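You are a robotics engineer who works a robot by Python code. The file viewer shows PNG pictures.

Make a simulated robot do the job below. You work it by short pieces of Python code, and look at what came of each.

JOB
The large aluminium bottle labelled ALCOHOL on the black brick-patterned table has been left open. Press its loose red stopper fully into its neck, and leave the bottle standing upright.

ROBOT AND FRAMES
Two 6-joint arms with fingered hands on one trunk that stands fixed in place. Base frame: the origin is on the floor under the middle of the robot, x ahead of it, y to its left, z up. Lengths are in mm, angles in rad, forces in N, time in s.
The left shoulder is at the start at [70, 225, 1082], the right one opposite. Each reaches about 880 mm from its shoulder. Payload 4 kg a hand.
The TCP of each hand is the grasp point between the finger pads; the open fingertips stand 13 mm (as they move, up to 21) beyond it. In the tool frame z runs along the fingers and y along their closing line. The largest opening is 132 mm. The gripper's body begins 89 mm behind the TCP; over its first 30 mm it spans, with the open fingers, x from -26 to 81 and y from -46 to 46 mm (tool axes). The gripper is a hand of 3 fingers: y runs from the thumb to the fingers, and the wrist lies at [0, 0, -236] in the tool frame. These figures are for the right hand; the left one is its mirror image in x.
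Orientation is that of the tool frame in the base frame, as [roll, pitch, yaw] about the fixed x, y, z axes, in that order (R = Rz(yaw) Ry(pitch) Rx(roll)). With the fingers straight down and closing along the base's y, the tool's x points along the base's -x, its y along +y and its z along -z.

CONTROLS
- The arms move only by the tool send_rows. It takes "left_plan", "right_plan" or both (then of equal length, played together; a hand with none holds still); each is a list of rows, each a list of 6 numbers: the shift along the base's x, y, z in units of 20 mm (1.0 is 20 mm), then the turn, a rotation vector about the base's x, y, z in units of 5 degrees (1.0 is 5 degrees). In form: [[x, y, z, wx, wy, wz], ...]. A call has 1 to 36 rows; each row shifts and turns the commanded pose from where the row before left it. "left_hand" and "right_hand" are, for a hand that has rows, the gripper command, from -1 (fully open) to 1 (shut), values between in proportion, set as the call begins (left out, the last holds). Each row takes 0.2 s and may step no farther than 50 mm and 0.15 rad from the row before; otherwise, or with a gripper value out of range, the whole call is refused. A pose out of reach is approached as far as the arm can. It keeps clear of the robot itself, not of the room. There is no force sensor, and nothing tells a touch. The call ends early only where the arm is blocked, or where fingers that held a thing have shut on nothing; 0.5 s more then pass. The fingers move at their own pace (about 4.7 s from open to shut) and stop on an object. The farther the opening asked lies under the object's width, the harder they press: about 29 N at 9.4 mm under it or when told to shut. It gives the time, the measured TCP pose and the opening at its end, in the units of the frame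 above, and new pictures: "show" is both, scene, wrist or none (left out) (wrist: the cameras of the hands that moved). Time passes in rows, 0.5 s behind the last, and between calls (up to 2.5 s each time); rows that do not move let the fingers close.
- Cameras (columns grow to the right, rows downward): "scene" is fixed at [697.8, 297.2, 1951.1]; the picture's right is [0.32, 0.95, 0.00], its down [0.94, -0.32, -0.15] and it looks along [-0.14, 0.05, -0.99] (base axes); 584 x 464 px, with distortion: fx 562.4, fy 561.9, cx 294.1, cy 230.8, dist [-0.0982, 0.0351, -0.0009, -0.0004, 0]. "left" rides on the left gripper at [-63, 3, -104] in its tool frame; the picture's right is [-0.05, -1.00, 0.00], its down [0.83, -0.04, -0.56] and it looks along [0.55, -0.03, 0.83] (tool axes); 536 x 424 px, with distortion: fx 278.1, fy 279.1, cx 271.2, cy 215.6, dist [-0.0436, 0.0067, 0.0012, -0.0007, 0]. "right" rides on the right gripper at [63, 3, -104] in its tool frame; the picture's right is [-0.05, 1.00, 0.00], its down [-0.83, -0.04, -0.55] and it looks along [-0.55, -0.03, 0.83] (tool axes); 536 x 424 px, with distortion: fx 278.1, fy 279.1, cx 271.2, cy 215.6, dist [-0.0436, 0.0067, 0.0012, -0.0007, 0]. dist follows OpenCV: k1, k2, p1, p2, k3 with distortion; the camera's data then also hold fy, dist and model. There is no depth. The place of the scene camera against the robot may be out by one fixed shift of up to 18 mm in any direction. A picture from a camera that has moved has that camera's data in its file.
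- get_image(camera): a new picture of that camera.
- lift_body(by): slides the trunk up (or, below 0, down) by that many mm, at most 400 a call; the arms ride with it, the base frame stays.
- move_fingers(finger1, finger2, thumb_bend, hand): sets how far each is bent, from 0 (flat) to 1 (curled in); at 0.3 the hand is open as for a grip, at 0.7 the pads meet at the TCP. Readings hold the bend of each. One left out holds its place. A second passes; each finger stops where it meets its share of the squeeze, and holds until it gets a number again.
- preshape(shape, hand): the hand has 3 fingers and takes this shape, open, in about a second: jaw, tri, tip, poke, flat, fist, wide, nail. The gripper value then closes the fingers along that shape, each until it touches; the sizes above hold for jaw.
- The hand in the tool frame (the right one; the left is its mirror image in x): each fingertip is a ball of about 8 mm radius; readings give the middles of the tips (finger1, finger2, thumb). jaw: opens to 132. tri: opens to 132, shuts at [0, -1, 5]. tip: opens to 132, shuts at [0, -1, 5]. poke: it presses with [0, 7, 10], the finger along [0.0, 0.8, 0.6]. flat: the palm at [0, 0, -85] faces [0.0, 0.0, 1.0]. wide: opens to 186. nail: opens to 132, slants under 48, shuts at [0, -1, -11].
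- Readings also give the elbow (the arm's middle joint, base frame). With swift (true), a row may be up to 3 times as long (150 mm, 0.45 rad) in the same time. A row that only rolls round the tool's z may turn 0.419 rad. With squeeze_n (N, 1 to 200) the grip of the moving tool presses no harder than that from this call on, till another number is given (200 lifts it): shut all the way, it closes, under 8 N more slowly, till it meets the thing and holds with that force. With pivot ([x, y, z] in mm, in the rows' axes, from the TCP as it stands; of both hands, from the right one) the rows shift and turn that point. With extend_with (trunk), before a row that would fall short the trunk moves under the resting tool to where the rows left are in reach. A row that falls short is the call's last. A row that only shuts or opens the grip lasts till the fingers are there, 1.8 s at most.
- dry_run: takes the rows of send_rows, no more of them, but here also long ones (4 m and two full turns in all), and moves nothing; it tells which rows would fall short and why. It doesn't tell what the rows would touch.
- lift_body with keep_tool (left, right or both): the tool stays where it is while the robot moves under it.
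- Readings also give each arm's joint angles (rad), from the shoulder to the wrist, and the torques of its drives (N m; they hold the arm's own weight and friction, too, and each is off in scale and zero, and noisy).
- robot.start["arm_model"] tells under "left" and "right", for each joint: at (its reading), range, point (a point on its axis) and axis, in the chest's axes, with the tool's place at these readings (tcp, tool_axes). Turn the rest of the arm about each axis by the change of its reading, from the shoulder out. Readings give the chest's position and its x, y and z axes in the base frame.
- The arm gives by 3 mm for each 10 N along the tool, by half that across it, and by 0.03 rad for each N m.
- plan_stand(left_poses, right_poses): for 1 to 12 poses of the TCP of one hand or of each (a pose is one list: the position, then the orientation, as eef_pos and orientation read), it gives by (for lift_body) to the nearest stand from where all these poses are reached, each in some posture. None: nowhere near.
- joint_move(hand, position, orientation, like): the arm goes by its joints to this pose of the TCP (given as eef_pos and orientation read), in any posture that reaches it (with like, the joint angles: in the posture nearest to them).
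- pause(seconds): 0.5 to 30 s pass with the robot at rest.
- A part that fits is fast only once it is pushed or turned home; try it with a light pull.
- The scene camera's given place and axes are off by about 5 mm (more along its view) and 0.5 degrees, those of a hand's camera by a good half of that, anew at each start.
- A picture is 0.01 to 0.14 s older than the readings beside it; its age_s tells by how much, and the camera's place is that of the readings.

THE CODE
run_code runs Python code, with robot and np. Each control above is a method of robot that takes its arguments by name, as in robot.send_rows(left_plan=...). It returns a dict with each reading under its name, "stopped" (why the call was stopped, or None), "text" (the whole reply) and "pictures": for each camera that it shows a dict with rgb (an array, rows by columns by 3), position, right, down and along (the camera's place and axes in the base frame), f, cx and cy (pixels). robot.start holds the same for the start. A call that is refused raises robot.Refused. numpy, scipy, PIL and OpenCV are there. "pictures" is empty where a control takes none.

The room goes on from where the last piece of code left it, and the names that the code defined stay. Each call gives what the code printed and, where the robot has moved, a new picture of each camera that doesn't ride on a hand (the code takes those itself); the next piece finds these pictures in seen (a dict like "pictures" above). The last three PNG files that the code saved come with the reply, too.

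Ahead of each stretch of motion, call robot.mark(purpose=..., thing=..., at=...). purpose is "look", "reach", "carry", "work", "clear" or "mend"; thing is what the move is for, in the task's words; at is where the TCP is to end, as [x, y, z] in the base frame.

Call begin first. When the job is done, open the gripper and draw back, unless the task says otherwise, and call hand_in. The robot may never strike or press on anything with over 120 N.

Request:
begin()

```text
The code runs in /workdir/runs/start0.
time: 0.0
left_eef_pos: [546.8, 225.7, 1206.4]
left_orientation: [-3.14, -0.001, 3.141]
left_opening: 132.3
left_shape: jaw
left_bend: [0.3, 0.3, 0.3]
left_fingertips: [[-11.5, 74.0, 5.2], [11.2, 73.6, 4.9], [-0.5, -74.8, 4.5]]
left_joint angles: [2.78, 0.0, 0.0, 1.049, 0.0, -1.714, 1.571]
left_joint torques: [9.07, -1.55, -0.93, -5.74, -0.07, 0.08, 0.04]
left_elbow: [213.2, 225.7, 1374.1]
right_eef_pos: [548.9, -225.5, 1242.8]
right_orientation: [3.141, -0.004, -3.141]
right_opening: 132.1
right_shape: jaw
right_bend: [0.3, 0.3, 0.3]
right_fingertips: [[12.7, 74.0, 4.8], [-12.1, 74.4, 4.3], [0.0, -74.7, 4.1]]
right_joint angles: [2.724, 0.0, 0.0, 0.845, 0.0, -1.862, -1.571]
right_joint torques: [11.71, 0.0, -0.07, -5.7, -0.07, 0.05, -0.04]
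right_elbow: [227.9, -222.9, 1365.6]
trunk travel left (down, up): [-615.0, 225.0]
chest position: [20.1, 0.2, 1081.5]
chest axes: [[0.9998, 0.0, -0.0191], [0.0, 1.0, 0.0], [0.0191, 0.0, 0.9998]]
at 0 s; pictures: scene
```

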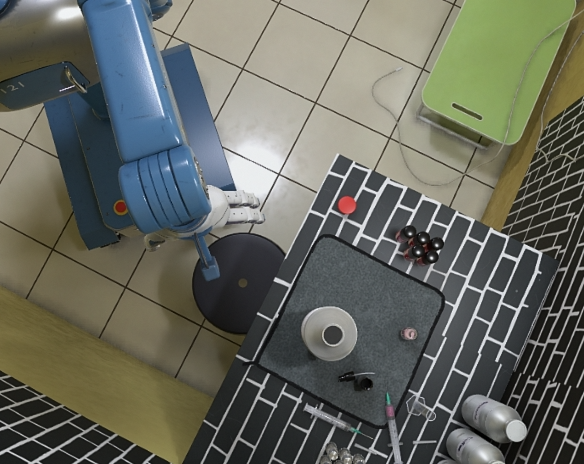

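```python
from PIL import Image
import json
print(robot.start.keys())
print(robot.start['arm_model'])
P={}
for c in ['scene','left','right']:
    r=robot.get_image(camera=c)
    p=r['pictures'][c]; P[c]=p
    print(c,{k:v for k,v in p.items() if k!='rgb'})
    im=Image.fromarray(p['rgb']); im.resize((im.width*2,im.height*2),Image.LANCZOS).save(c+'.png')
```

```text
dict_keys(['stopped', 'text', 'time', 'left_eef_pos', 'left_orientation', 'left_opening', 'left_shape', 'left_bend', 'left_fingertips', 'left_joint angles', 'left_joint torques', 'left_elbow', 'right_eef_pos', 'right_orientation', 'right_opening', 'right_shape', 'right_bend', 'right_fingertips', 'right_joint angles', 'right_joint torques', 'right_elbow', 'trunk travel left (down, up)', 'chest position', 'chest axes', 'pictures', 'arm_model'])
{'left': {'at': [2.77996, 0.0, 0.0, 1.04947, 0.0, -1.71304, 1.5708], 'range': [[-1.15192, 2.96706], [-0.40143, 2.56563], [0.0, 0.0], [0.03491, 2.51327], [-2.86234, 2.86234], [-2.00713, 2.00713], [-3.00197, 3.00197]], 'point': [[49.3, 155.0, 1.4], [49.3, 225.0, 1.4], [81.8, 225.0, 92.5], [185.8, 225.0, 295.1], [280.5, 225.0, 342.7], [492.9, 225.0, 381.2], [494.9, 225.0, 326.2]], 'axis': [[0.0, -1.0, 0.0], [-0.9419, 0.0, 0.3358], [0.0, 0.0, 0.0], [0.0, 1.0, 0.0], [-0.984, 0.0, -0.178], [0.0, -1.0, 0.0], [-0.0367, 0.0, 0.9993]], 'slides': [False, False, False, False, False, False, False], 'tcp': [501.6, 225.0, 145.0], 'tool_axes': [[-0.9993, 0.0, -0.0367], [0.0, 1.0, 0.0], [0.0367, 0.0, -0.9993]]}, 'right': {'at': [2.72498, 0.0, 0.0, 0.84509, 0.0, -1.86279, -1.5708], 'range': [[-1.15192, 2.96706], [-0.40143, 2.56563], [0.0, 0.0], [0.03491, 2.51327], [-2.86234, 2.86234], [-2.00713, 2.00713], [-3.00197, 3.00197]], 'point': [[49.3, -155.0, 1.4], [49.3, -225.0, 1.4], [86.7, -225.0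, 90.6], [201.8, -225.0, 287.2], [288.3, -225.0, 348.3], [492.6, -225.0, 417.9], [494.6, -225.0, 362.9]], 'axis': [[0.0, -1.0, 0.0], [0.9221, 0.0, -0.3871], [0.0, 0.0, 0.0], [0.0, 1.0, 0.0001], [0.9466, 0.0, 0.3223], [0.0, -1.0, 0.0], [0.0362, 0.0, -0.9993]], 'slides': [False, False, False, False, False, False, False], 'tcp': [501.2, -225.0, 181.7], 'tool_axes': [[-0.9993, 0.0001, -0.0362], [0.0001, 1.0, 0.0], [0.0362, 0.0, -0.9993]]}}
scene {'position': array([ 697.8,  297.2, 1951.1]), 'right': array([0.324 , 0.9461, 0.    ]), 'down': array([ 0.9351, -0.3202, -0.1515]), 'along': array([-0.1434,  0.0491, -0.9885]), 'f': 562.4, 'cx': 294.1, 'cy': 230.8, 'fy': 561.9, 'dist': array([-0.0982,  0.0351, -0.0009, -0.0004,  0.    ]), 'model': 'radial', 'age_s': 0.096}
left {'position': array([ 610.4,  227.8, 1310.8]), 'right': array([ 5.100e-02, -9.987e-01, -2.000e-04]), 'down': array([-0.8293, -0.0424,  0.5571]), 'along': array([-0.5563, -0.0282, -0.8305]), 'f': 278.1, 'cx': 271.2, 'cy': 215.6, 'fy': 279.1, 'dist': array([-0.0436,  0.0067,  0.0012, -0.0007,  0.    ]), 'model': 'radial', 'age_s': 0.022}
right {'position': array([ 486.2, -221. , 1346.8]), 'right': array([5.210e-02, 9.986e-01, 1.000e-04]), 'down': array([ 0.8318, -0.0435,  0.5535]), 'along': array([ 0.5528, -0.0288, -0.8329]), 'f': 278.1, 'cx': 271.2, 'cy': 215.6, 'fy': 279.1, 'dist': array([-0.0436,  0.0067,  0.0012, -0.0007,  0.    ]), 'model': 'radial', 'age_s': 0.04}
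at 0 s; pictures: scene.png, left.png, right.png
```

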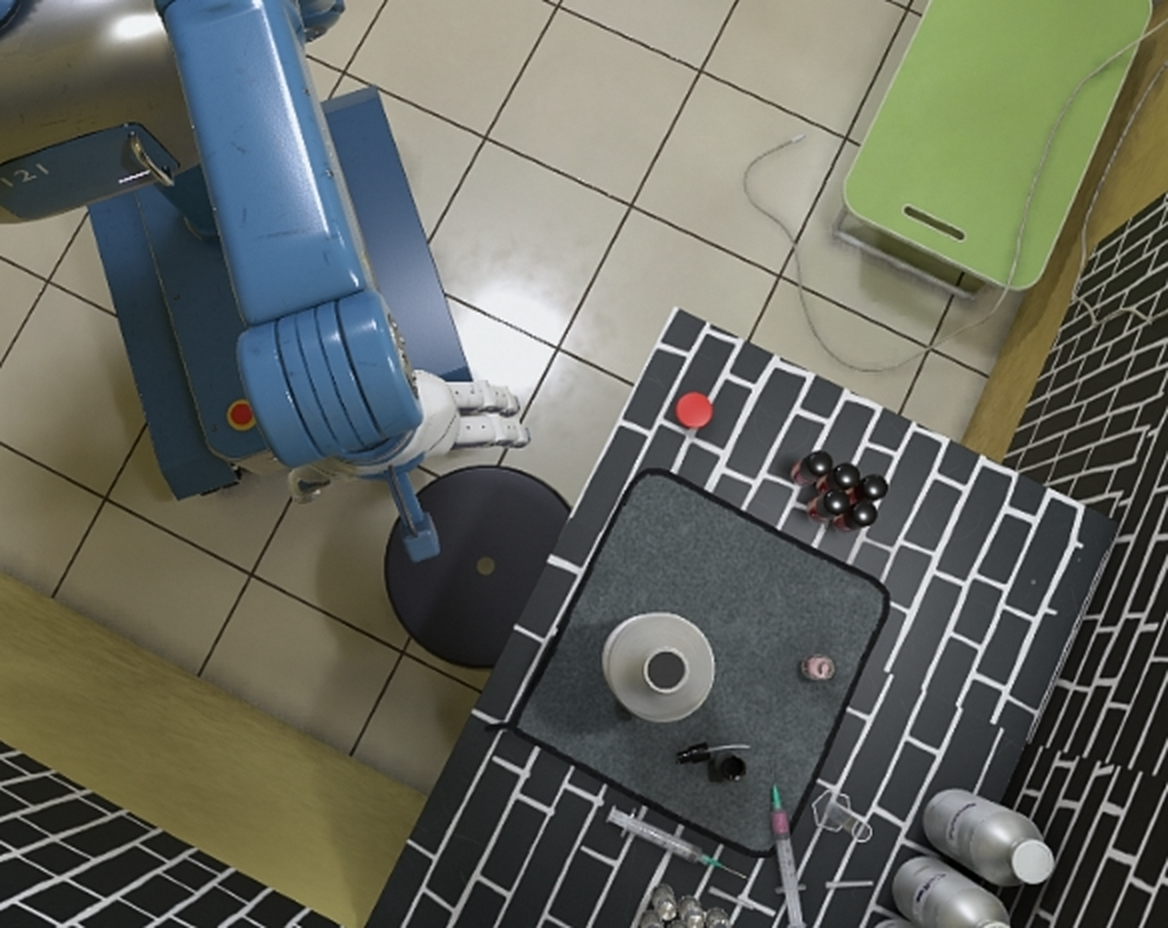

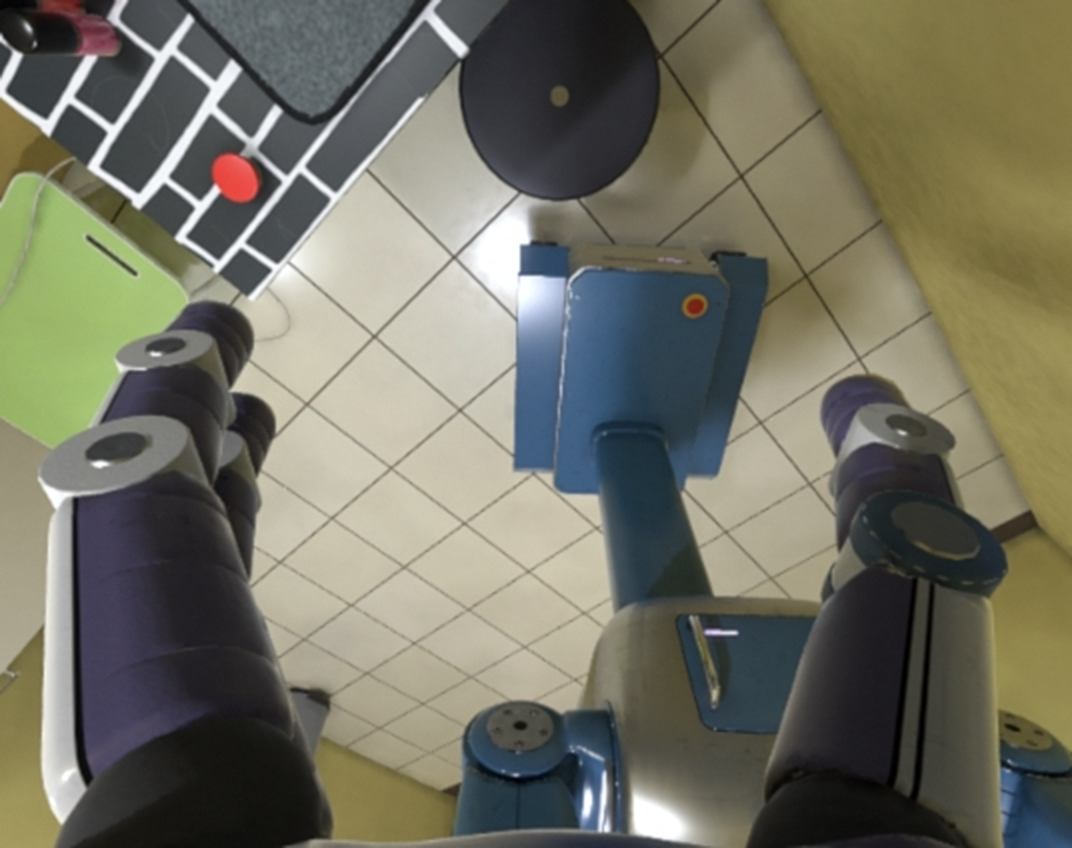

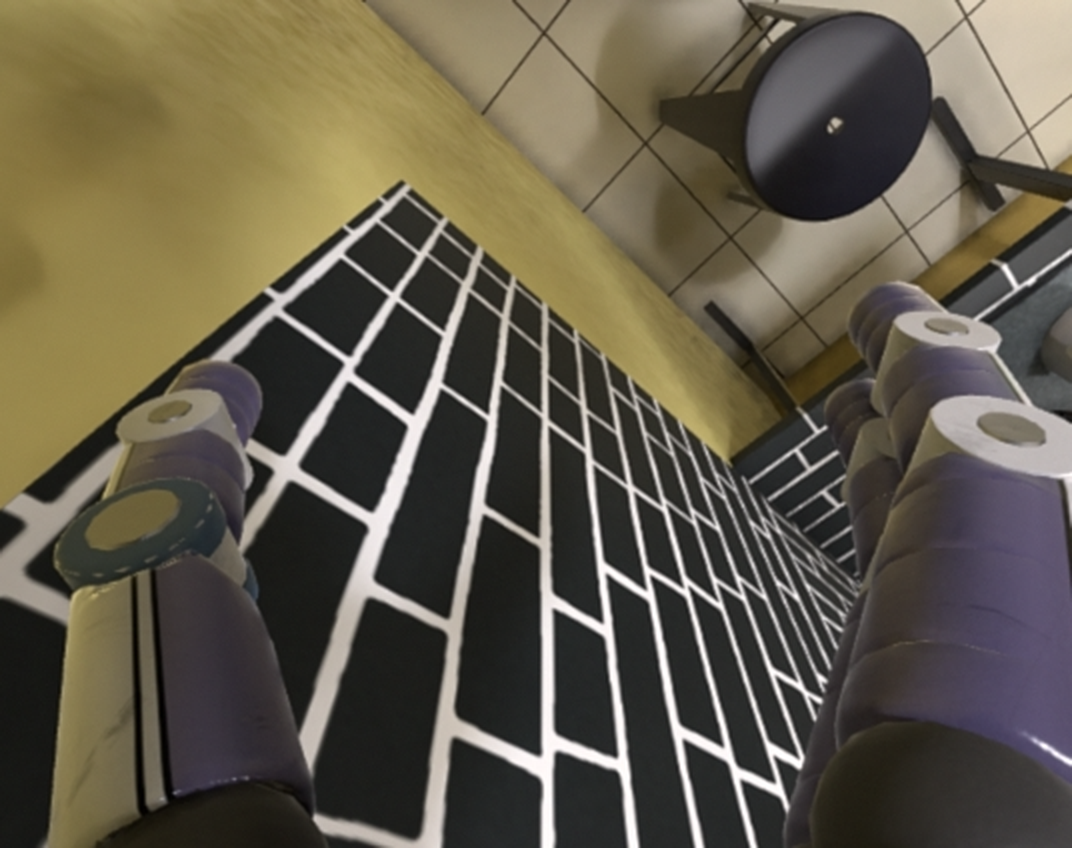

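```python
import cv2
from scipy.spatial.transform import Rotation as Rot
def Kof(p): return np.array([[p['f'],0,p['cx']],[0,p['fy'],p['cy']],[0,0,1.]])
def Rof(p):
    R=np.array([p['right'],p['down'],p['along']]).T
    u,s,vt=np.linalg.svd(R); return u@vt
def ray(p,u,v):
    n=cv2.undistortPointsIter(np.array([[[u,v]]],float),Kof(p),np.array(p['dist'],float),None,None,(3,100,1e-9))[0,0]
    d=Rof(p)@np.array([n[0],n[1],1]); return np.array(p['position'],float),d/np.linalg.norm(d)
def proj(p,X):
    X=np.atleast_2d(X).astype(float); Xc=(X-p['position'])@Rof(p)
    return cv2.projectPoints(Xc,np.zeros(3),np.zeros(3),Kof(p),np.array(p['dist'],float))[0][:,0]
def onz(p,u,v,z):
    o,d=ray(p,u,v); return o+d*(z-o[2])/d[2]
def tri(obs):
    A=np.zeros((3,3));b=np.zeros(3);rs=[ray(*o) for o in obs]
    for o,d in rs:
        M=np.eye(3)-np.outer(d,d);A+=M;b+=M@o
    X=np.linalg.solve(A,b)
    return X,[np.linalg.norm(np.cross(X-o,d)) for o,d in rs]
def crop(p,u0,v0,u1,v1,s,name,gamma=1.0):
    a=p['rgb']
    if gamma!=1: a=(255*(a/255.)**gamma).astype(np.uint8)
    im=Image.fromarray(a).crop((u0,v0,u1,v1)).resize(((u1-u0)*s,(v1-v0)*s),Image.BICUBIC); im.save(name); return im
S=P['scene'];L=P['left']
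print('stopper',tri([(S,347,205),(L,118,88.5)]))
print('corner',tri([(S,338,154),(L,127,149)]))
print('mat corner',tri([(S,325,235),(L,157,61)]))
print('stool',tri([(S,242.5,282.7),(L,279.7,47.7),(P['right'],417.5,62.5)]))
crop(S,280,280,400,400,8,'a.png')
crop(S,310,140,390,240,8,'b.png')
crop(L,70,40,190,160,8,'c.png')
```

```text
stopper (array([521.37084269, 471.87870881, 830.19210323]), [np.float64(1.5221905500891826), np.float64(1.5221905500891404)])
corner (array([405.93801337, 496.6750541 , 797.92279282]), [np.float64(1.4652053545521626), np.float64(1.4652053545521317)])
mat corner (array([561.36709389, 411.59565684, 802.86541639]), [np.float64(1.1345970974559427), np.float64(1.1345970974557975)])
stool (array([572.6520627 , 199.23689639, 450.88594422]), [np.float64(5.3529027639246545), np.float64(5.177885175312392), np.float64(1.4295132731994598)])
at 0 s; pictures: a.png, b.png, c.png
```

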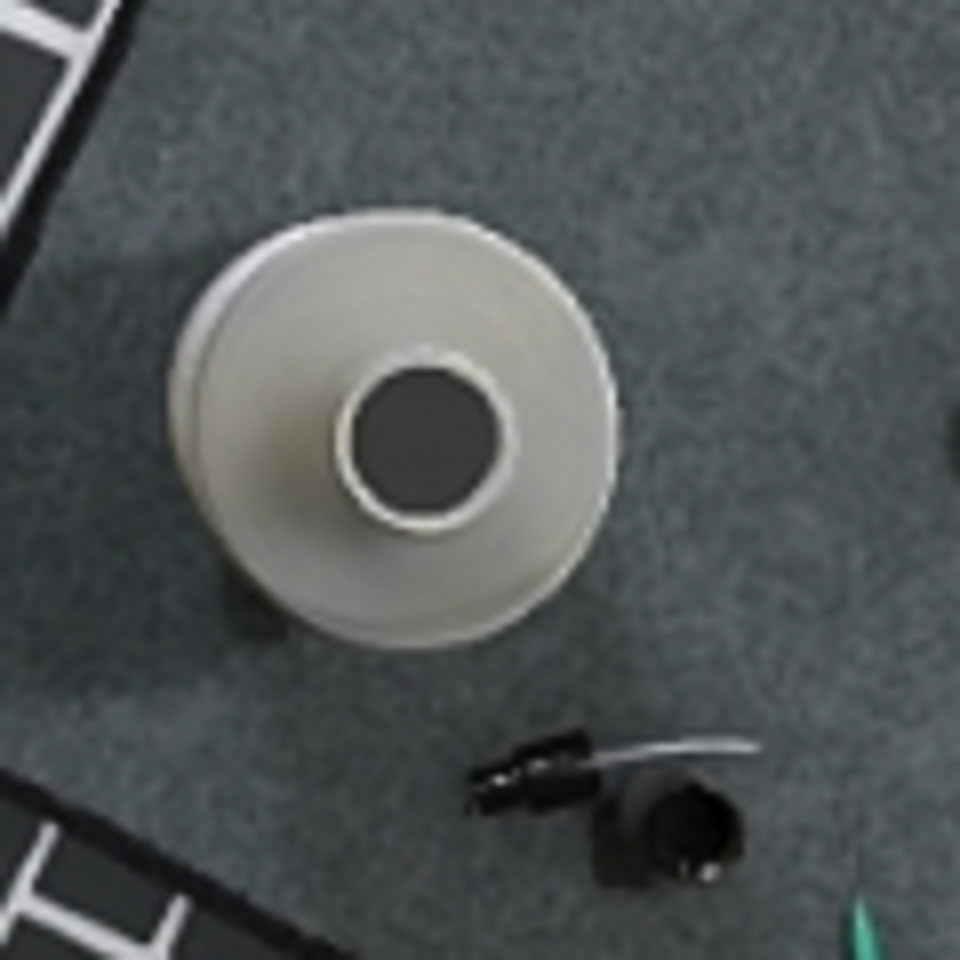

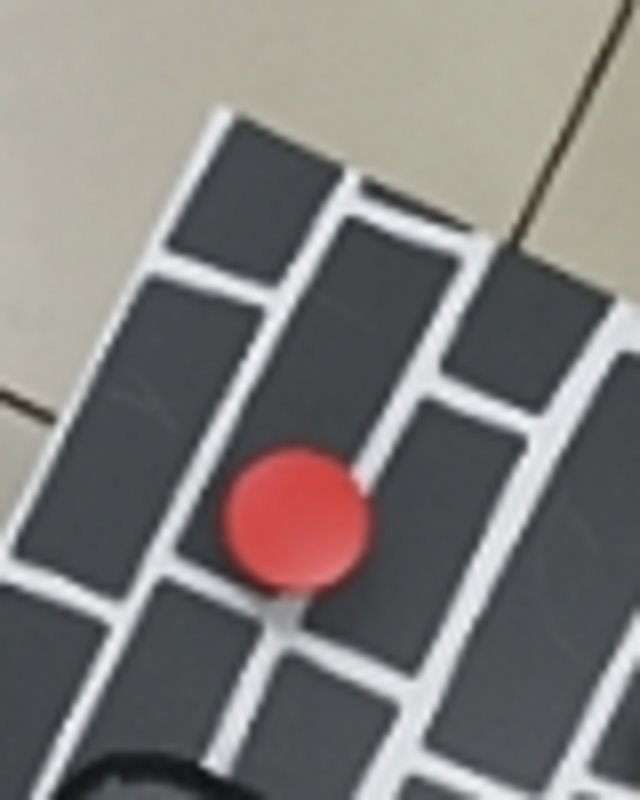

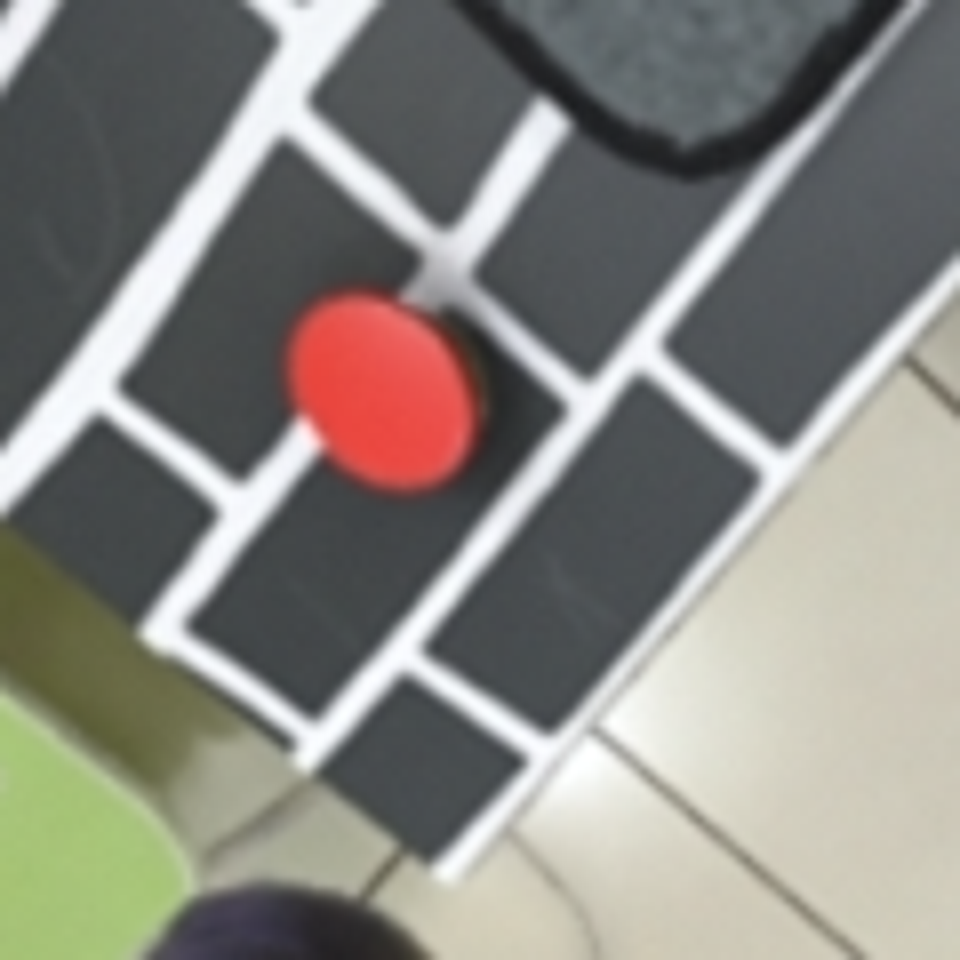

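```python
for z in [800,900,950,1000,1050,1100]:
    print(z,onz(S,332.8,334.5,z).round(1), onz(S,330.5,333.5,z).round(1))
Rr=P['right']
crop(Rr,436,100,536,230,8,'a.png',0.6)
crop(S,400,370,560,464,6,'b.png')
print(proj(Rr,[[735,355,800],[735,355,900],[735,355,1000]]))
def toolR(yaw,tilt,roll=0):
    # fingers down, leaning 'tilt' forward toward heading 'yaw'; roll about the tool z
    R0=np.diag([-1.,1,-1])
    return Rot.from_euler('z',yaw,degrees=True).as_matrix()@Rot.from_euler('y',-tilt,degrees=True).as_matrix()@R0@Rot.from_euler('z',roll,degrees=True).as_matrix()
def rpy(R): return Rot.from_matrix(R).as_euler('xyz')
print(toolR(0,30))
for z in [1000,1050]:
  for t in [0,5,10,15,20,30]:
    X=onz(S,332.8,334.5,z)
    try:
        r=robot.plan_stand(left_poses=[list(X)+list(rpy(toolR(11,t)))])
        print(z,t,r['text'])
    except Exception as e: print(z,t,e)
```

```text
800 [757.1 359.6 800. ] [753.7 355.9 800. ]
900 [751.9 354.2 900. ] [748.8 350.8 900. ]
950 [749.4 351.5 950. ] [746.4 348.2 950. ]
1000 [ 746.8  348.8 1000. ] [ 744.   345.7 1000. ]
1050 [ 744.2  346.1 1050. ] [ 741.5  343.1 1050. ]
1100 [ 741.6  343.4 1100. ] [ 739.1  340.6 1100. ]
[[543.0375458  159.90684704]
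 [585.76367707 180.94432608]
 [644.62094537 209.87569423]]
[[-0.8660254  0.         0.5      ]
 [ 0.         1.         0.       ]
 [-0.5        0.        -0.8660254]]
1000 0 by: None
1000 5 by: None
1000 10 by: None
1000 15 by: None
1000 20 by: 100.0
1000 30 by: 100.0
1050 0 by: None
1050 5 by: None
1050 10 by: None
1050 15 by: None
1050 20 by: 200.0
1050 30 by: 100.0
at 0 s; pictures: scene, a.png, b.png
```

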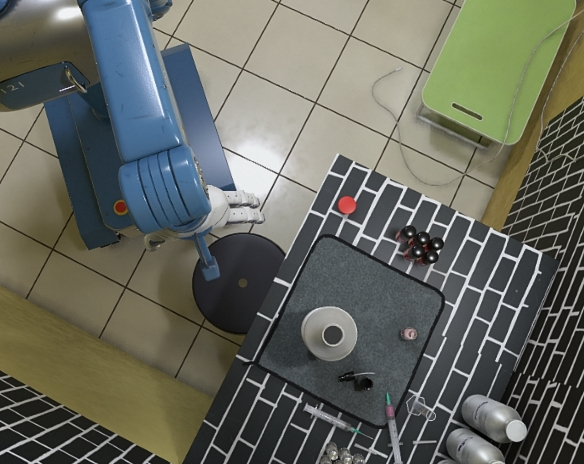

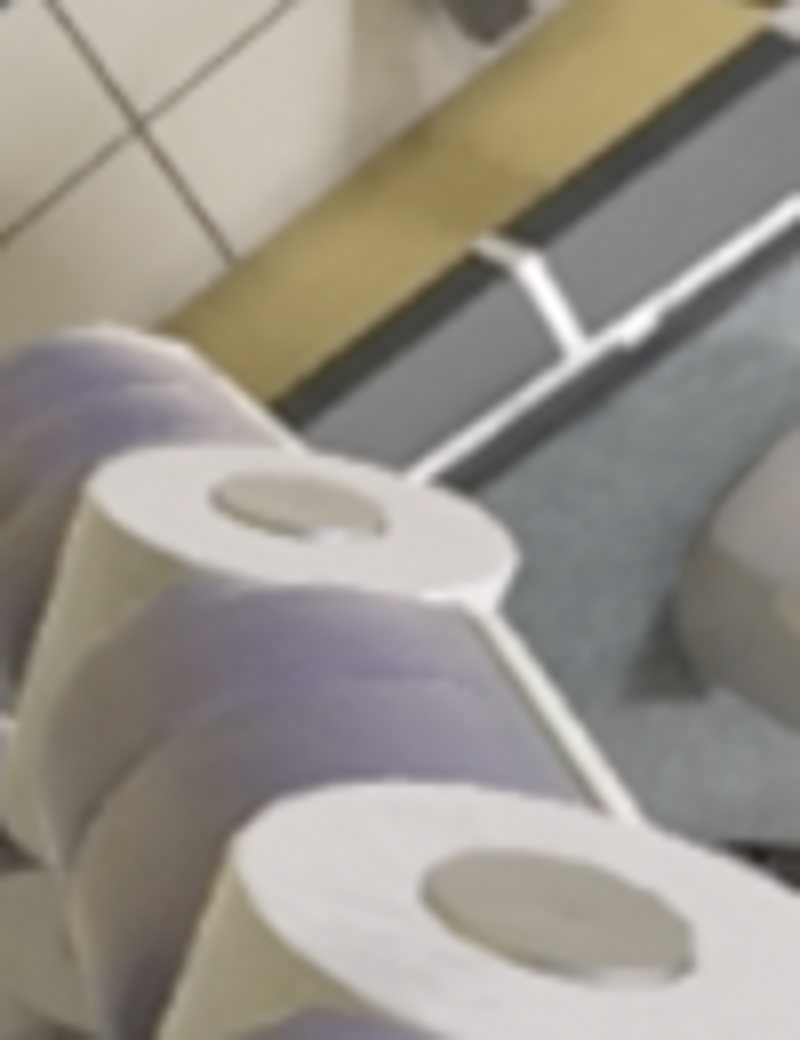

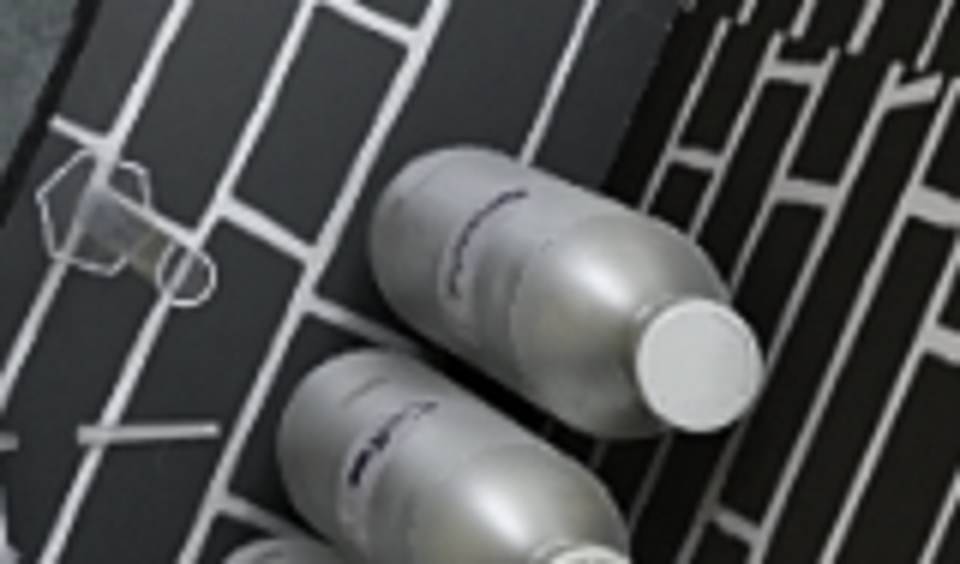

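```python
from scipy.optimize import least_squares
from scipy.spatial.transform import Slerp
AM=robot.start['arm_model']['left']
last=robot.start
def fk(q,chest=None,axes=None):
    chest=np.array(last['chest position'] if chest is None else chest,float); A=np.array(last['chest axes'] if axes is None else axes).T
    R=np.eye(3);t=np.zeros(3);pts=[];axs=[]
    for i in range(7):
        a=np.array(AM['axis'][i],float);p=np.array(AM['point'][i],float)
        pts.append(chest+A@(R@p+t));axs.append(A@R@a)
        if np.linalg.norm(a)<.5: continue
        Ri=Rot.from_rotvec(a/np.linalg.norm(a)*(q[i]-AM['at'][i])).as_matrix()
        t=R@(p-Ri@p)+t;R=R@Ri
    return chest+A@(R@np.array(AM['tcp'])+t),A@R@np.array(AM['tool_axes']).T,np.array(pts),np.array(axs)
print(fk(last['left_joint angles'])[:3])
def ik(X,R,q0,dz=0):
    idx=[0,1,3,4,5,6];ch=np.array(last['chest position'])+[0,0,dz]
    def f(v):
        q=np.zeros(7);q[idx]=v;p,Rq,_,_=fk(q,ch)
        return np.r_[p-X,200*Rot.from_matrix(Rq@R.T).as_rotvec()]
    rg=np.array(AM['range'])[idx]
    s=least_squares(f,np.clip(np.array(q0)[idx],rg[:,0]+1e-4,rg[:,1]-1e-4),bounds=(rg[:,0],rg[:,1]))
    q=np.zeros(7);q[idx]=s.x;return q,np.linalg.norm(s.fun)
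def rows_of(path):
    out=[]
    for (p0,R0),(p1,R1) in zip(path[:-1],path[1:]):
        out.append(list(map(float,np.r_[(p1-p0)/20,np.degrees(Rot.from_matrix(R1@R0.T).as_rotvec())/5])))
    return out
p0=np.array(last['left_eef_pos']);R0=Rot.from_euler('xyz',last['left_orientation']).as_matrix()
p1=np.array([470,420,1090.])
N=26
path=[(p0,R0)]
for i in range(1,N+1):
    s=i/N
    path.append((p0+(p1-p0)*s,toolR(11*s,22*s,180*s)))
q=last['left_joint angles']
for p,R in path[::2]:
    q,e=ik(p,R,q);print(p.round(),q.round(2),round(e,2),fk(q)[2][3].round())
for p in [[490,455,930],[521,472,828]]:
    q,e=ik(np.array(p),toolR(11,22,180),q);print(p,q.round(2),round(e,2),fk(q)[2][3].round())
for dz in [100,150,200]:
  for p in [[745,347,1000],[745,347,1090]]:
    q,e=ik(np.array(p),toolR(11,22,180),q,dz);print(dz,p,q.round(2),round(e,2))
rows=rows_of(path);print(np.abs(rows).max(0))
print(robot.dry_run(left_plan=rows)['text'])
```

```text
(array([ 524.21024368,  225.20000905, 1217.05168085]), array([[-9.99808911e-01, -1.99967046e-04,  1.71561177e-02],
       [-1.99994737e-04,  9.99999980e-01,  1.69165915e-22],
       [-1.71561174e-02, -3.43131380e-06, -9.99808931e-01]]), array([[  69.41688   ,  155.2       , 1081.95809   ],
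       [  69.41688   ,  225.2       , 1081.95809   ],
       [ 103.64677153,  225.2       , 1172.42048927],
       [ 211.48760852,  225.2       , 1372.99788306],
       [ 307.05446742,  225.2       , 1418.82833812],
       [ 520.12974762,  225.2       , 1453.372471  ],
       [ 521.05408529,  225.2       , 1398.34484948]]))
[ 547.  226. 1206.] [ 2.68  0.    0.    0.93  0.   -1.75  1.57] 0.0 [ 240.  226. 1357.]
[ 541.  241. 1197.] [ 2.74  0.03  0.    1.06 -0.03 -1.66  1.33] 0.0 [ 222.  235. 1367.]
[ 535.  256. 1188.] [ 2.8   0.06  0.    1.16 -0.06 -1.57  1.09] 0.0 [ 206.  246. 1375.]
[ 529.  271. 1180.] [ 2.85  0.1   0.    1.26 -0.1  -1.5   0.86] 0.0 [ 191.  257. 1380.]
[ 523.  285. 1171.] [ 2.89  0.14  0.    1.35 -0.14 -1.43  0.63] 0.0 [ 177.  270. 1384.]
[ 517.  300. 1162.] [ 2.93  0.18  0.    1.42 -0.19 -1.36  0.41] 0.0 [ 164.  284. 1386.]
[ 511.  315. 1153.] [ 2.97  0.23  0.    1.49 -0.24 -1.31  0.19] 1.45 [ 153.  299. 1386.]
[ 505.  330. 1144.] [ 2.97  0.27  0.    1.5  -0.29 -1.29 -0.03] 9.27 [ 153.  312. 1383.]
[ 500.  345. 1135.] [ 2.97  0.32  0.    1.52 -0.34 -1.27 -0.26] 16.95 [ 152.  326. 1379.]
[ 494.  360. 1126.] [ 2.97  0.36  0.    1.53 -0.39 -1.26 -0.48] 24.5 [ 151.  339. 1374.]
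[ 488.  375. 1117.] [ 2.97  0.4   0.    1.55 -0.44 -1.25 -0.7 ] 31.94 [ 150.  352. 1369.]
[ 482.  390. 1108.] [ 2.97  0.45  0.    1.56 -0.5  -1.24 -0.92] 39.27 [ 149.  365. 1363.]
[ 476.  405. 1099.] [ 2.97  0.49  0.    1.57 -0.55 -1.23 -1.13] 46.51 [ 148.  378. 1356.]
[ 470.  420. 1090.] [ 2.97  0.54  0.    1.57 -0.61 -1.22 -1.35] 53.64 [ 147.  391. 1349.]
[490, 455, 930] [ 2.97  1.01  0.    1.92 -1.32 -0.95 -0.96] 15.83 [ 128.  499. 1245.]
[521, 472, 828] [ 2.69  1.06  0.    1.85 -1.49 -0.68 -0.89] 0.0 [ 165.  507. 1210.]
100 [745, 347, 1000] [ 2.1   0.2   0.    0.93 -0.14 -0.78 -1.49] 0.0
100 [745, 347, 1090] [ 2.19  0.19  0.    0.81 -0.14 -0.99 -1.5 ] 0.0
150 [745, 347, 1000] [ 2.02  0.2   0.    0.94 -0.13 -0.7  -1.49] 0.0
150 [745, 347, 1090] [ 2.15  0.19  0.    0.89 -0.14 -0.87 -1.49] 0.0
200 [745, 347, 1000] [ 1.92  0.2   0.    0.91 -0.11 -0.63 -1.5 ] 0.0
200 [745, 347, 1090] [ 2.09  0.2   0.    0.93 -0.14 -0.77 -1.49] 0.0
[0.14769231 0.37365385 0.22384615 0.53179999 0.18146319 1.29967444]
left hand would fall short: row 12, 13, 14, 15, 16, 17, 18, 19, 20, 21, 22, 23, 24, 25, 26 (row 12: joint 1 at its end (1 is at the shoulder); short by 6.0 mm and 0.052 rad; the last pose is in reach with the trunk moved by -300.0 mm; with extend_with the robot looks for a place from which the rows are in reach)
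left fingertips at the last pose, as now bent (base frame): [[473.0, 346.0, 1080.0], [495.0, 350.0, 1089.0], [455.0, 494.0, 1086.0]]
at 0 s; pictures: scene
```

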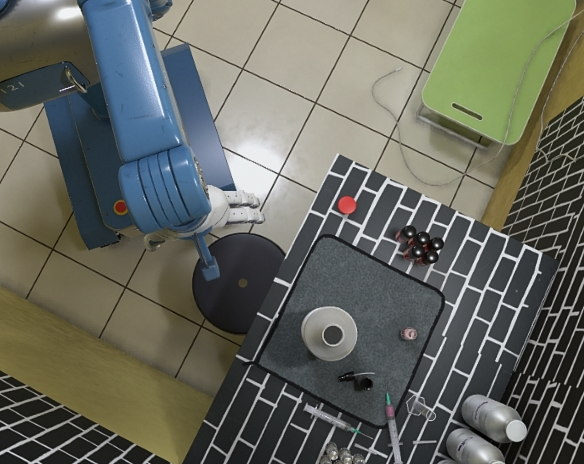

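```python
from PIL import ImageDraw
def overlay(p,pts,box,s,name,gamma=1.0):
    im=crop(p,*box,s,name,gamma);d=ImageDraw.Draw(im)
    for X,col in pts:
        for u,v in proj(p,X):
            x=(u+.5-box[0])*s;y=(v+.5-box[1])*s;d.ellipse([x-2,y-2,x+2,y+2],fill=col)
    im.save(name)
tips=np.array(last['left_fingertips']+[[-63,3,-104],[0,0,-236]])
pm,Rm,_,_=fk(last['left_joint angles'])
overlay(S,[(p0+tips@R0.T,'red'),(pm+tips@Rm.T,'lime')],(100,120,290,300),5,'a.png')
r=robot.get_image(camera='left');print(r['text'])
```

```text
taken
at 0 s; pictures: a.png
```

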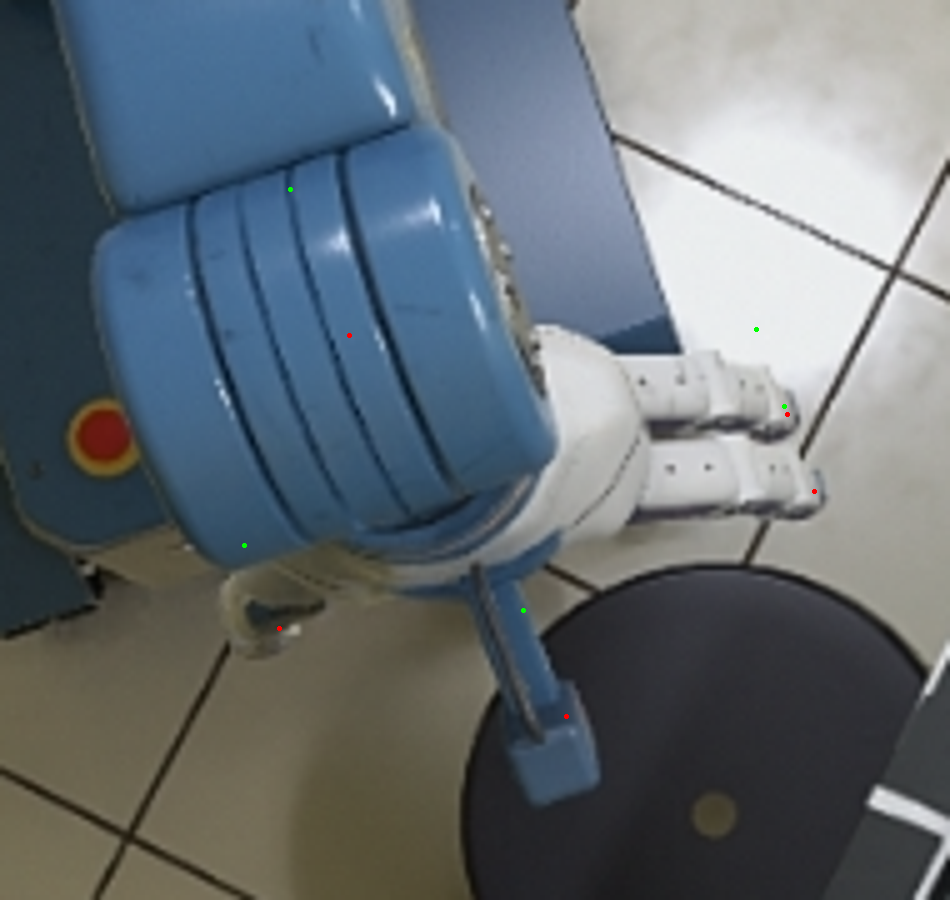

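```python
for dz in [0,120]:
  for yaw in [11,28]:
    q=np.array([2.9,.5,0,1.5,-.6,-1.2,-1.3])
    for z in [1100,1050,1000,950,900,828]:
        q,e=ik(np.array([521,472,z]),toolR(yaw,22,180),q,dz);print(dz,yaw,z,q.round(2),round(e,2))
p1=np.array([535,455,1060.])
path=[(p0,R0)]
for i in range(1,N+1):
    s=i/N
    path.append((p0+(p1-p0)*s,toolR(11*s,22*s,180*s)))
p2=np.array([521,472,828.])
for i in range(1,9): path.append((p1+(p2-p1)*i/8,toolR(11,22,180)))
print(robot.dry_run(left_plan=rows_of(path))['text'])
```

```text
0 11 1100 [ 2.97  0.65  0.    1.47 -0.69 -1.16 -1.43] 17.5
0 11 1050 [ 2.97  0.74  0.    1.6  -0.83 -1.06 -1.33] 15.05
0 11 1000 [ 2.97  0.85  0.    1.72 -1.01 -0.97 -1.2 ] 9.16
0 11 950 [ 2.97  0.99  0.    1.82 -1.23 -0.92 -1.07] 0.8
0 11 900 [ 2.89  1.06  0.    1.85 -1.37 -0.85 -1.  ] 0.0
0 11 828 [ 2.69  1.06  0.    1.85 -1.49 -0.68 -0.89] 0.0
0 28 1100 [ 2.97  0.59  0.    1.52 -0.77 -1.15 -1.05] 13.23
0 28 1050 [ 2.97  0.68  0.    1.66 -0.92 -1.04 -0.94] 9.4
0 28 1000 [ 2.97  0.8   0.    1.78 -1.11 -0.97 -0.8 ] 2.02
0 28 950 [ 2.91  0.88  0.    1.84 -1.27 -0.9  -0.69] 0.0
0 28 900 [ 2.82  0.93  0.    1.87 -1.39 -0.83 -0.6 ] 0.0
0 28 828 [ 2.63  0.93  0.    1.87 -1.55 -0.67 -0.45] 0.0
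120 11 1100 [ 2.97  0.9   0.    1.76 -1.1  -0.94 -1.15] 6.03
120 11 1050 [ 2.94  1.03  0.    1.84 -1.29 -0.9  -1.04] 0.0
120 11 1000 [ 2.84  1.07  0.    1.86 -1.41 -0.81 -0.97] 0.0
120 11 950 [ 2.7   1.06  0.    1.85 -1.49 -0.68 -0.9 ] 0.0
120 11 900 [ 2.52  1.01  0.    1.82 -1.55 -0.52 -0.8 ] 0.0
120 11 828 [ 2.24  0.88  0.    1.74 -1.71 -0.27 -0.56] 0.0
120 28 1100 [ 2.96  0.84  0.    1.81 -1.18 -0.94 -0.75] 0.0
120 28 1050 [ 2.88  0.9   0.    1.86 -1.32 -0.88 -0.65] 0.0
120 28 1000 [ 2.77  0.93  0.    1.88 -1.44 -0.79 -0.56] 0.0
120 28 950 [ 2.63  0.93  0.    1.87 -1.55 -0.67 -0.45] 0.0
120 28 900 [ 2.47  0.89  0.    1.85 -1.65 -0.54 -0.32] 0.0
120 28 828 [ 2.21  0.78  0.    1.76 -1.86 -0.35 -0.02] 0.0
left hand would fall short: row 22, 24, 26 (row 22: joint 1 at its end (1 is at the shoulder); short by 6.0 mm and 0.052 rad; another posture of the arm reaches the last pose; with extend_with the robot looks for a place from which the rows are in reach)
left fingertips at the last pose, as now bent (base frame): [[524.0, 396.0, 820.0], [546.0, 400.0, 829.0], [506.0, 545.0, 825.0]]
at 0 s; pictures: scene
```

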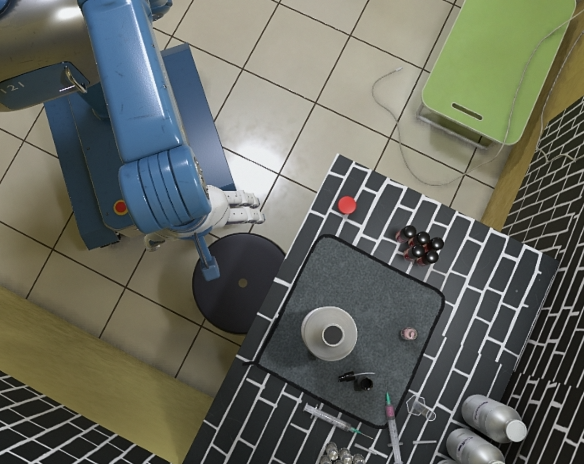

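```python
camR_t=R0.T@Rof(L); camp_t=R0.T@(L['position']-p0); print(camp_t,camR_t)
def vcam(p,R):
    c=dict(L);Rc=R@camR_t;c.update(position=p+R@camp_t,right=Rc[:,0],down=Rc[:,1],along=Rc[:,2]);return c
p1=np.array([535,450,1060.])
N=24
path=[(p0,R0)]
for i in range(1,N+1):
    s=i/N
    path.append((p0+(p1-p0)*s,toolR(15*s,16*s,180*s)))
rows1=rows_of(path);print(np.linalg.norm(np.array(rows1)[:,3:],axis=1).max()*np.radians(5))
print(proj(vcam(*path[-1]),[[521,472,830],[745,347,1050],[745,347,1000],[745,347,800]]))
for i in range(1,9): path.append((p1+(p2-p1)*i/8,toolR(15,16+6*min(1,i/6),180)))
print(robot.dry_run(left_plan=rows_of(path))['text'])
```

```text
[ -63.49431248    1.97131551 -104.46681865] [[-0.0515551   0.82991058  0.55550922]
 [-0.99866864 -0.04381187 -0.02723002]
 [ 0.00173941 -0.55617349  0.83106439]]
0.12099252460862202
[[299.55555684  25.58644817]
 [ 99.12018938 315.00048147]
 [117.99011061 268.39437755]
 [166.64964637 151.7923714 ]]
every row is in reach
left fingertips at the last pose, as now bent (base frame): [[530.0, 397.0, 819.0], [552.0, 403.0, 828.0], [502.0, 543.0, 824.0]]
at 0 s; pictures: scene
```

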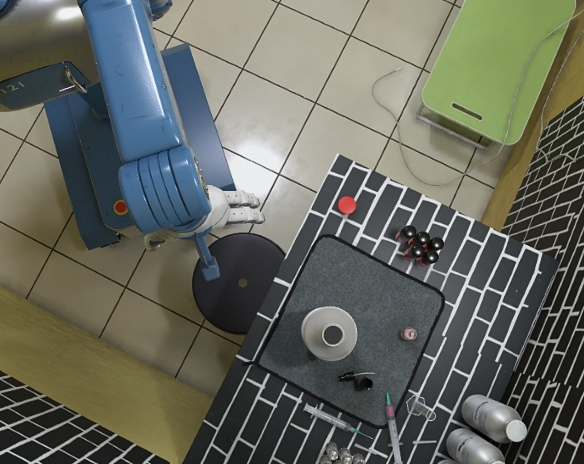

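```python
cmd_p=p0.copy();cmd_R=R0.copy()
LOG=[]
def show(r):
    print('stopped',r['stopped'])
    for k in ['time','left_eef_pos','left_orientation','left_opening','left_bend','left_fingertips','left_joint angles','left_joint torques','chest position']: print(k,r[k])
def pose(r): return np.array(r['left_eef_pos'],float),Rot.from_euler('xyz',r['left_orientation']).as_matrix()
def play(path,**kw):
    global cmd_p,cmd_R,last
    rows=rows_of([(cmd_p,cmd_R)]+path)
    r=robot.send_rows(left_plan=rows,show='both',**kw)
    cmd_p,cmd_R=path[-1][0].copy(),path[-1][1].copy();last=r;LOG.append(r);show(r)
    p,R=pose(r);print('err',(p-cmd_p).round(1),np.degrees(Rot.from_matrix(R@cmd_R.T).as_rotvec()).round(2))
    return r
path=[(p0+(p1-p0)*i/N,toolR(25*i/N,17*i/N,180*i/N)) for i in range(1,N+1)]
t=robot.dry_run(left_plan=rows_of([(cmd_p,cmd_R)]+path))['text'];print(t)
if 'every row' in t:
    robot.mark(purpose='reach',thing='red stopper',at=[521,472,828])
    r=play(path,left_hand=-0.1)
    L1=r['pictures']['left'];crop(L1,0,0,536,424,2,'a.png')
```

```text
every row is in reach
left fingertips at the last pose, as now bent (base frame): [[557.0, 377.0, 1052.0], [577.0, 387.0, 1059.0], [504.0, 517.0, 1056.0]]
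stopped None
time 5.3
left_eef_pos [537.9, 448.9, 1058.7]
left_orientation [-3.139, -0.284, 0.434]
left_opening 72.8
left_bend [0.48, 0.48, 0.48]
left_fingertips [[-11.9, 43.6, 4.6], [12.0, 43.2, 5.4], [-0.6, -46.2, 4.0]]
left_joint angles [3.0, 0.635, 0.0, 1.648, -0.794, -1.103, -1.038]
left_joint torques [11.33, -10.14, -0.96, -5.1, -0.09, 0.19, 0.03]
chest position [20.1, 0.5, 1081.5]
err [ 2.9 -1.1 -1.3] [-0.18  0.72 -0.09]
at 5 s; pictures: scene, a.png
```

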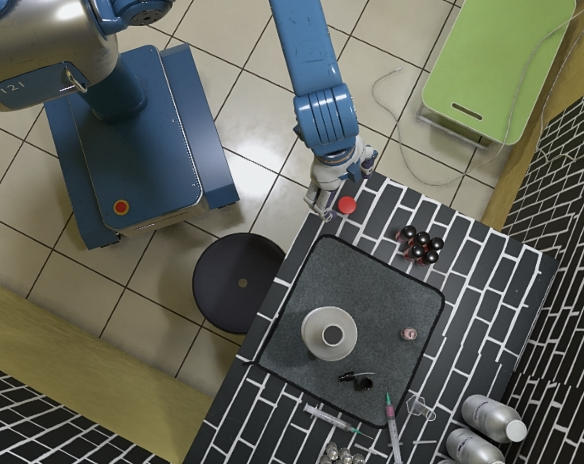

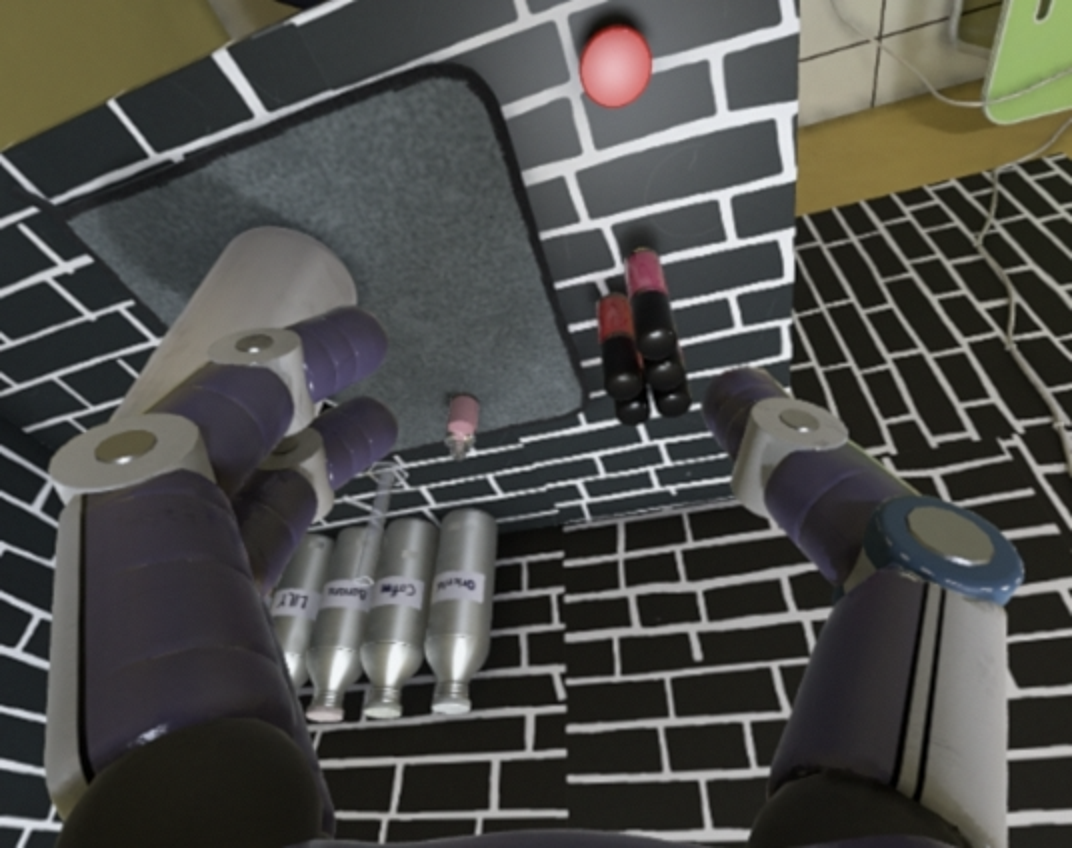

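```python
from scipy.ndimage import map_coordinates, gaussian_filter
def ortho(p,z,x0,x1,y0,y1,res=0.5):
    xs=np.arange(x0,x1,res);ys=np.arange(y0,y1,res)
    X,Y=np.meshgrid(xs,ys,indexing='ij')
    uv=proj(p,np.c_[X.ravel(),Y.ravel(),np.full(X.size,z)]).reshape(*X.shape,2).astype(np.float32)
    return cv2.remap(p['rgb'],uv[...,0],uv[...,1],cv2.INTER_CUBIC)
def redcontour(p,c,rmax,n=72):
    a=p['rgb'].astype(float);m=a[...,0]-(a[...,1]+a[...,2])/2
    out=[]
    for t in np.linspace(0,2*np.pi,n,endpoint=False):
        rr=np.arange(0,rmax,.1);v=map_coordinates(m,[c[1]+rr*np.sin(t),c[0]+rr*np.cos(t)],order=1)
        k=v.argmax();j=k+np.argmax(v[k:]<v[k]/2);out.append([c[0]+rr[j]*np.cos(t),c[1]+rr[j]*np.sin(t)])
    return np.array(out)
def circfit(p,uv,z):
    X=np.array([onz(p,u,v,z)[:2] for u,v in uv]);A=np.c_[2*X,np.ones(len(X))];s=np.linalg.lstsq(A,(X**2).sum(1),rcond=None)[0]
    rad=np.sqrt(s[2]+s[0]**2+s[1]**2);return np.array([s[0],s[1],2*rad,np.std(np.linalg.norm(X-s[:2],axis=1))])
cS=redcontour(S,(346.5,204.5),15);cL=redcontour(L,(117.5,88.5),20);cL1=redcontour(L1,(308,33),28)
for z in [820,825,830,835,840]: print(z,circfit(S,cS,z).round(1),circfit(L,cL,z).round(1),circfit(L1,cL1,z).round(1))
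def shift(a,b,m=30):
    a=cv2.cvtColor(a,cv2.COLOR_RGB2GRAY);b=cv2.cvtColor(b,cv2.COLOR_RGB2GRAY)
    r=cv2.matchTemplate(a,b[m:-m,m:-m],cv2.TM_CCOEFF_NORMED);i,j=np.unravel_index(r.argmax(),r.shape);return (i-m)*.5,(j-m)*.5,round(float(r.max()),2)
for z in [790,795,800,805,810]:
    o=[ortho(p,z,490,620,400,570) for p in (S,L,L1)]
    print(z,shift(o[0],o[1]),shift(o[0],o[2]),shift(o[1],o[2]))
Image.fromarray(np.hstack([ortho(p,800,450,650,380,570) for p in (S,L,L1)])).save('b.png')
def circ(c,rad,z,n=48):
    t=np.linspace(0,2*np.pi,n,endpoint=False);return np.c_[c[0]+rad*np.cos(t),c[1]+rad*np.sin(t),np.full(n,z)]
overlay(L1,[(circ((745,347),47,803),'red')]+[(circ((745,347),19,z),'lime') for z in (1000,1050,1100)],(0,0,536,424),2,'a.png')
```

```text
820 [5.172e+02 4.729e+02 3.710e+01 1.000e-01] [5.207e+02 4.782e+02 3.730e+01 2.000e-01] [5.247e+02 4.794e+02 3.770e+01 2.000e-01]
825 [5.180e+02 4.721e+02 3.690e+01 1.000e-01] [5.216e+02 4.757e+02 3.700e+01 2.000e-01] [5.237e+02 4.783e+02 3.710e+01 2.000e-01]
830 [5.188e+02 4.714e+02 3.680e+01 1.000e-01] [5.225e+02 4.731e+02 3.660e+01 2.000e-01] [5.226e+02 4.771e+02 3.650e+01 2.000e-01]
835 [5.196e+02 4.706e+02 3.660e+01 1.000e-01] [5.234e+02 4.706e+02 3.620e+01 2.000e-01] [5.216e+02 4.760e+02 3.590e+01 2.000e-01]
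840 [5.204e+02 4.698e+02 3.640e+01 1.000e-01] [5.243e+02 4.680e+02 3.580e+01 2.000e-01] [5.205e+02 4.748e+02 3.530e+01 2.000e-01]
790 (np.float64(-4.0), np.float64(-9.5), 0.96) (np.float64(-12.5), np.float64(-7.5), 0.76) (np.float64(-9.0), np.float64(2.0), 0.77)
795 (np.float64(-3.5), np.float64(-8.0), 0.97) (np.float64(-10.5), np.float64(-7.0), 0.78) (np.float64(-7.0), np.float64(1.0), 0.78)
800 (np.float64(-3.5), np.float64(-6.0), 0.97) (np.float64(-8.5), np.float64(-6.5), 0.8) (np.float64(-5.0), np.float64(-0.5), 0.79)
805 (np.float64(-3.5), np.float64(-4.5), 0.97) (np.float64(-6.5), np.float64(-6.0), 0.79) (np.float64(-3.0), np.float64(-1.5), 0.79)
810 (np.float64(-3.0), np.float64(-3.0), 0.96) (np.float64(-4.0), np.float64(-6.0), 0.77) (np.float64(-1.0), np.float64(-3.0), 0.8)
at 5 s; pictures: b.png, a.png
```

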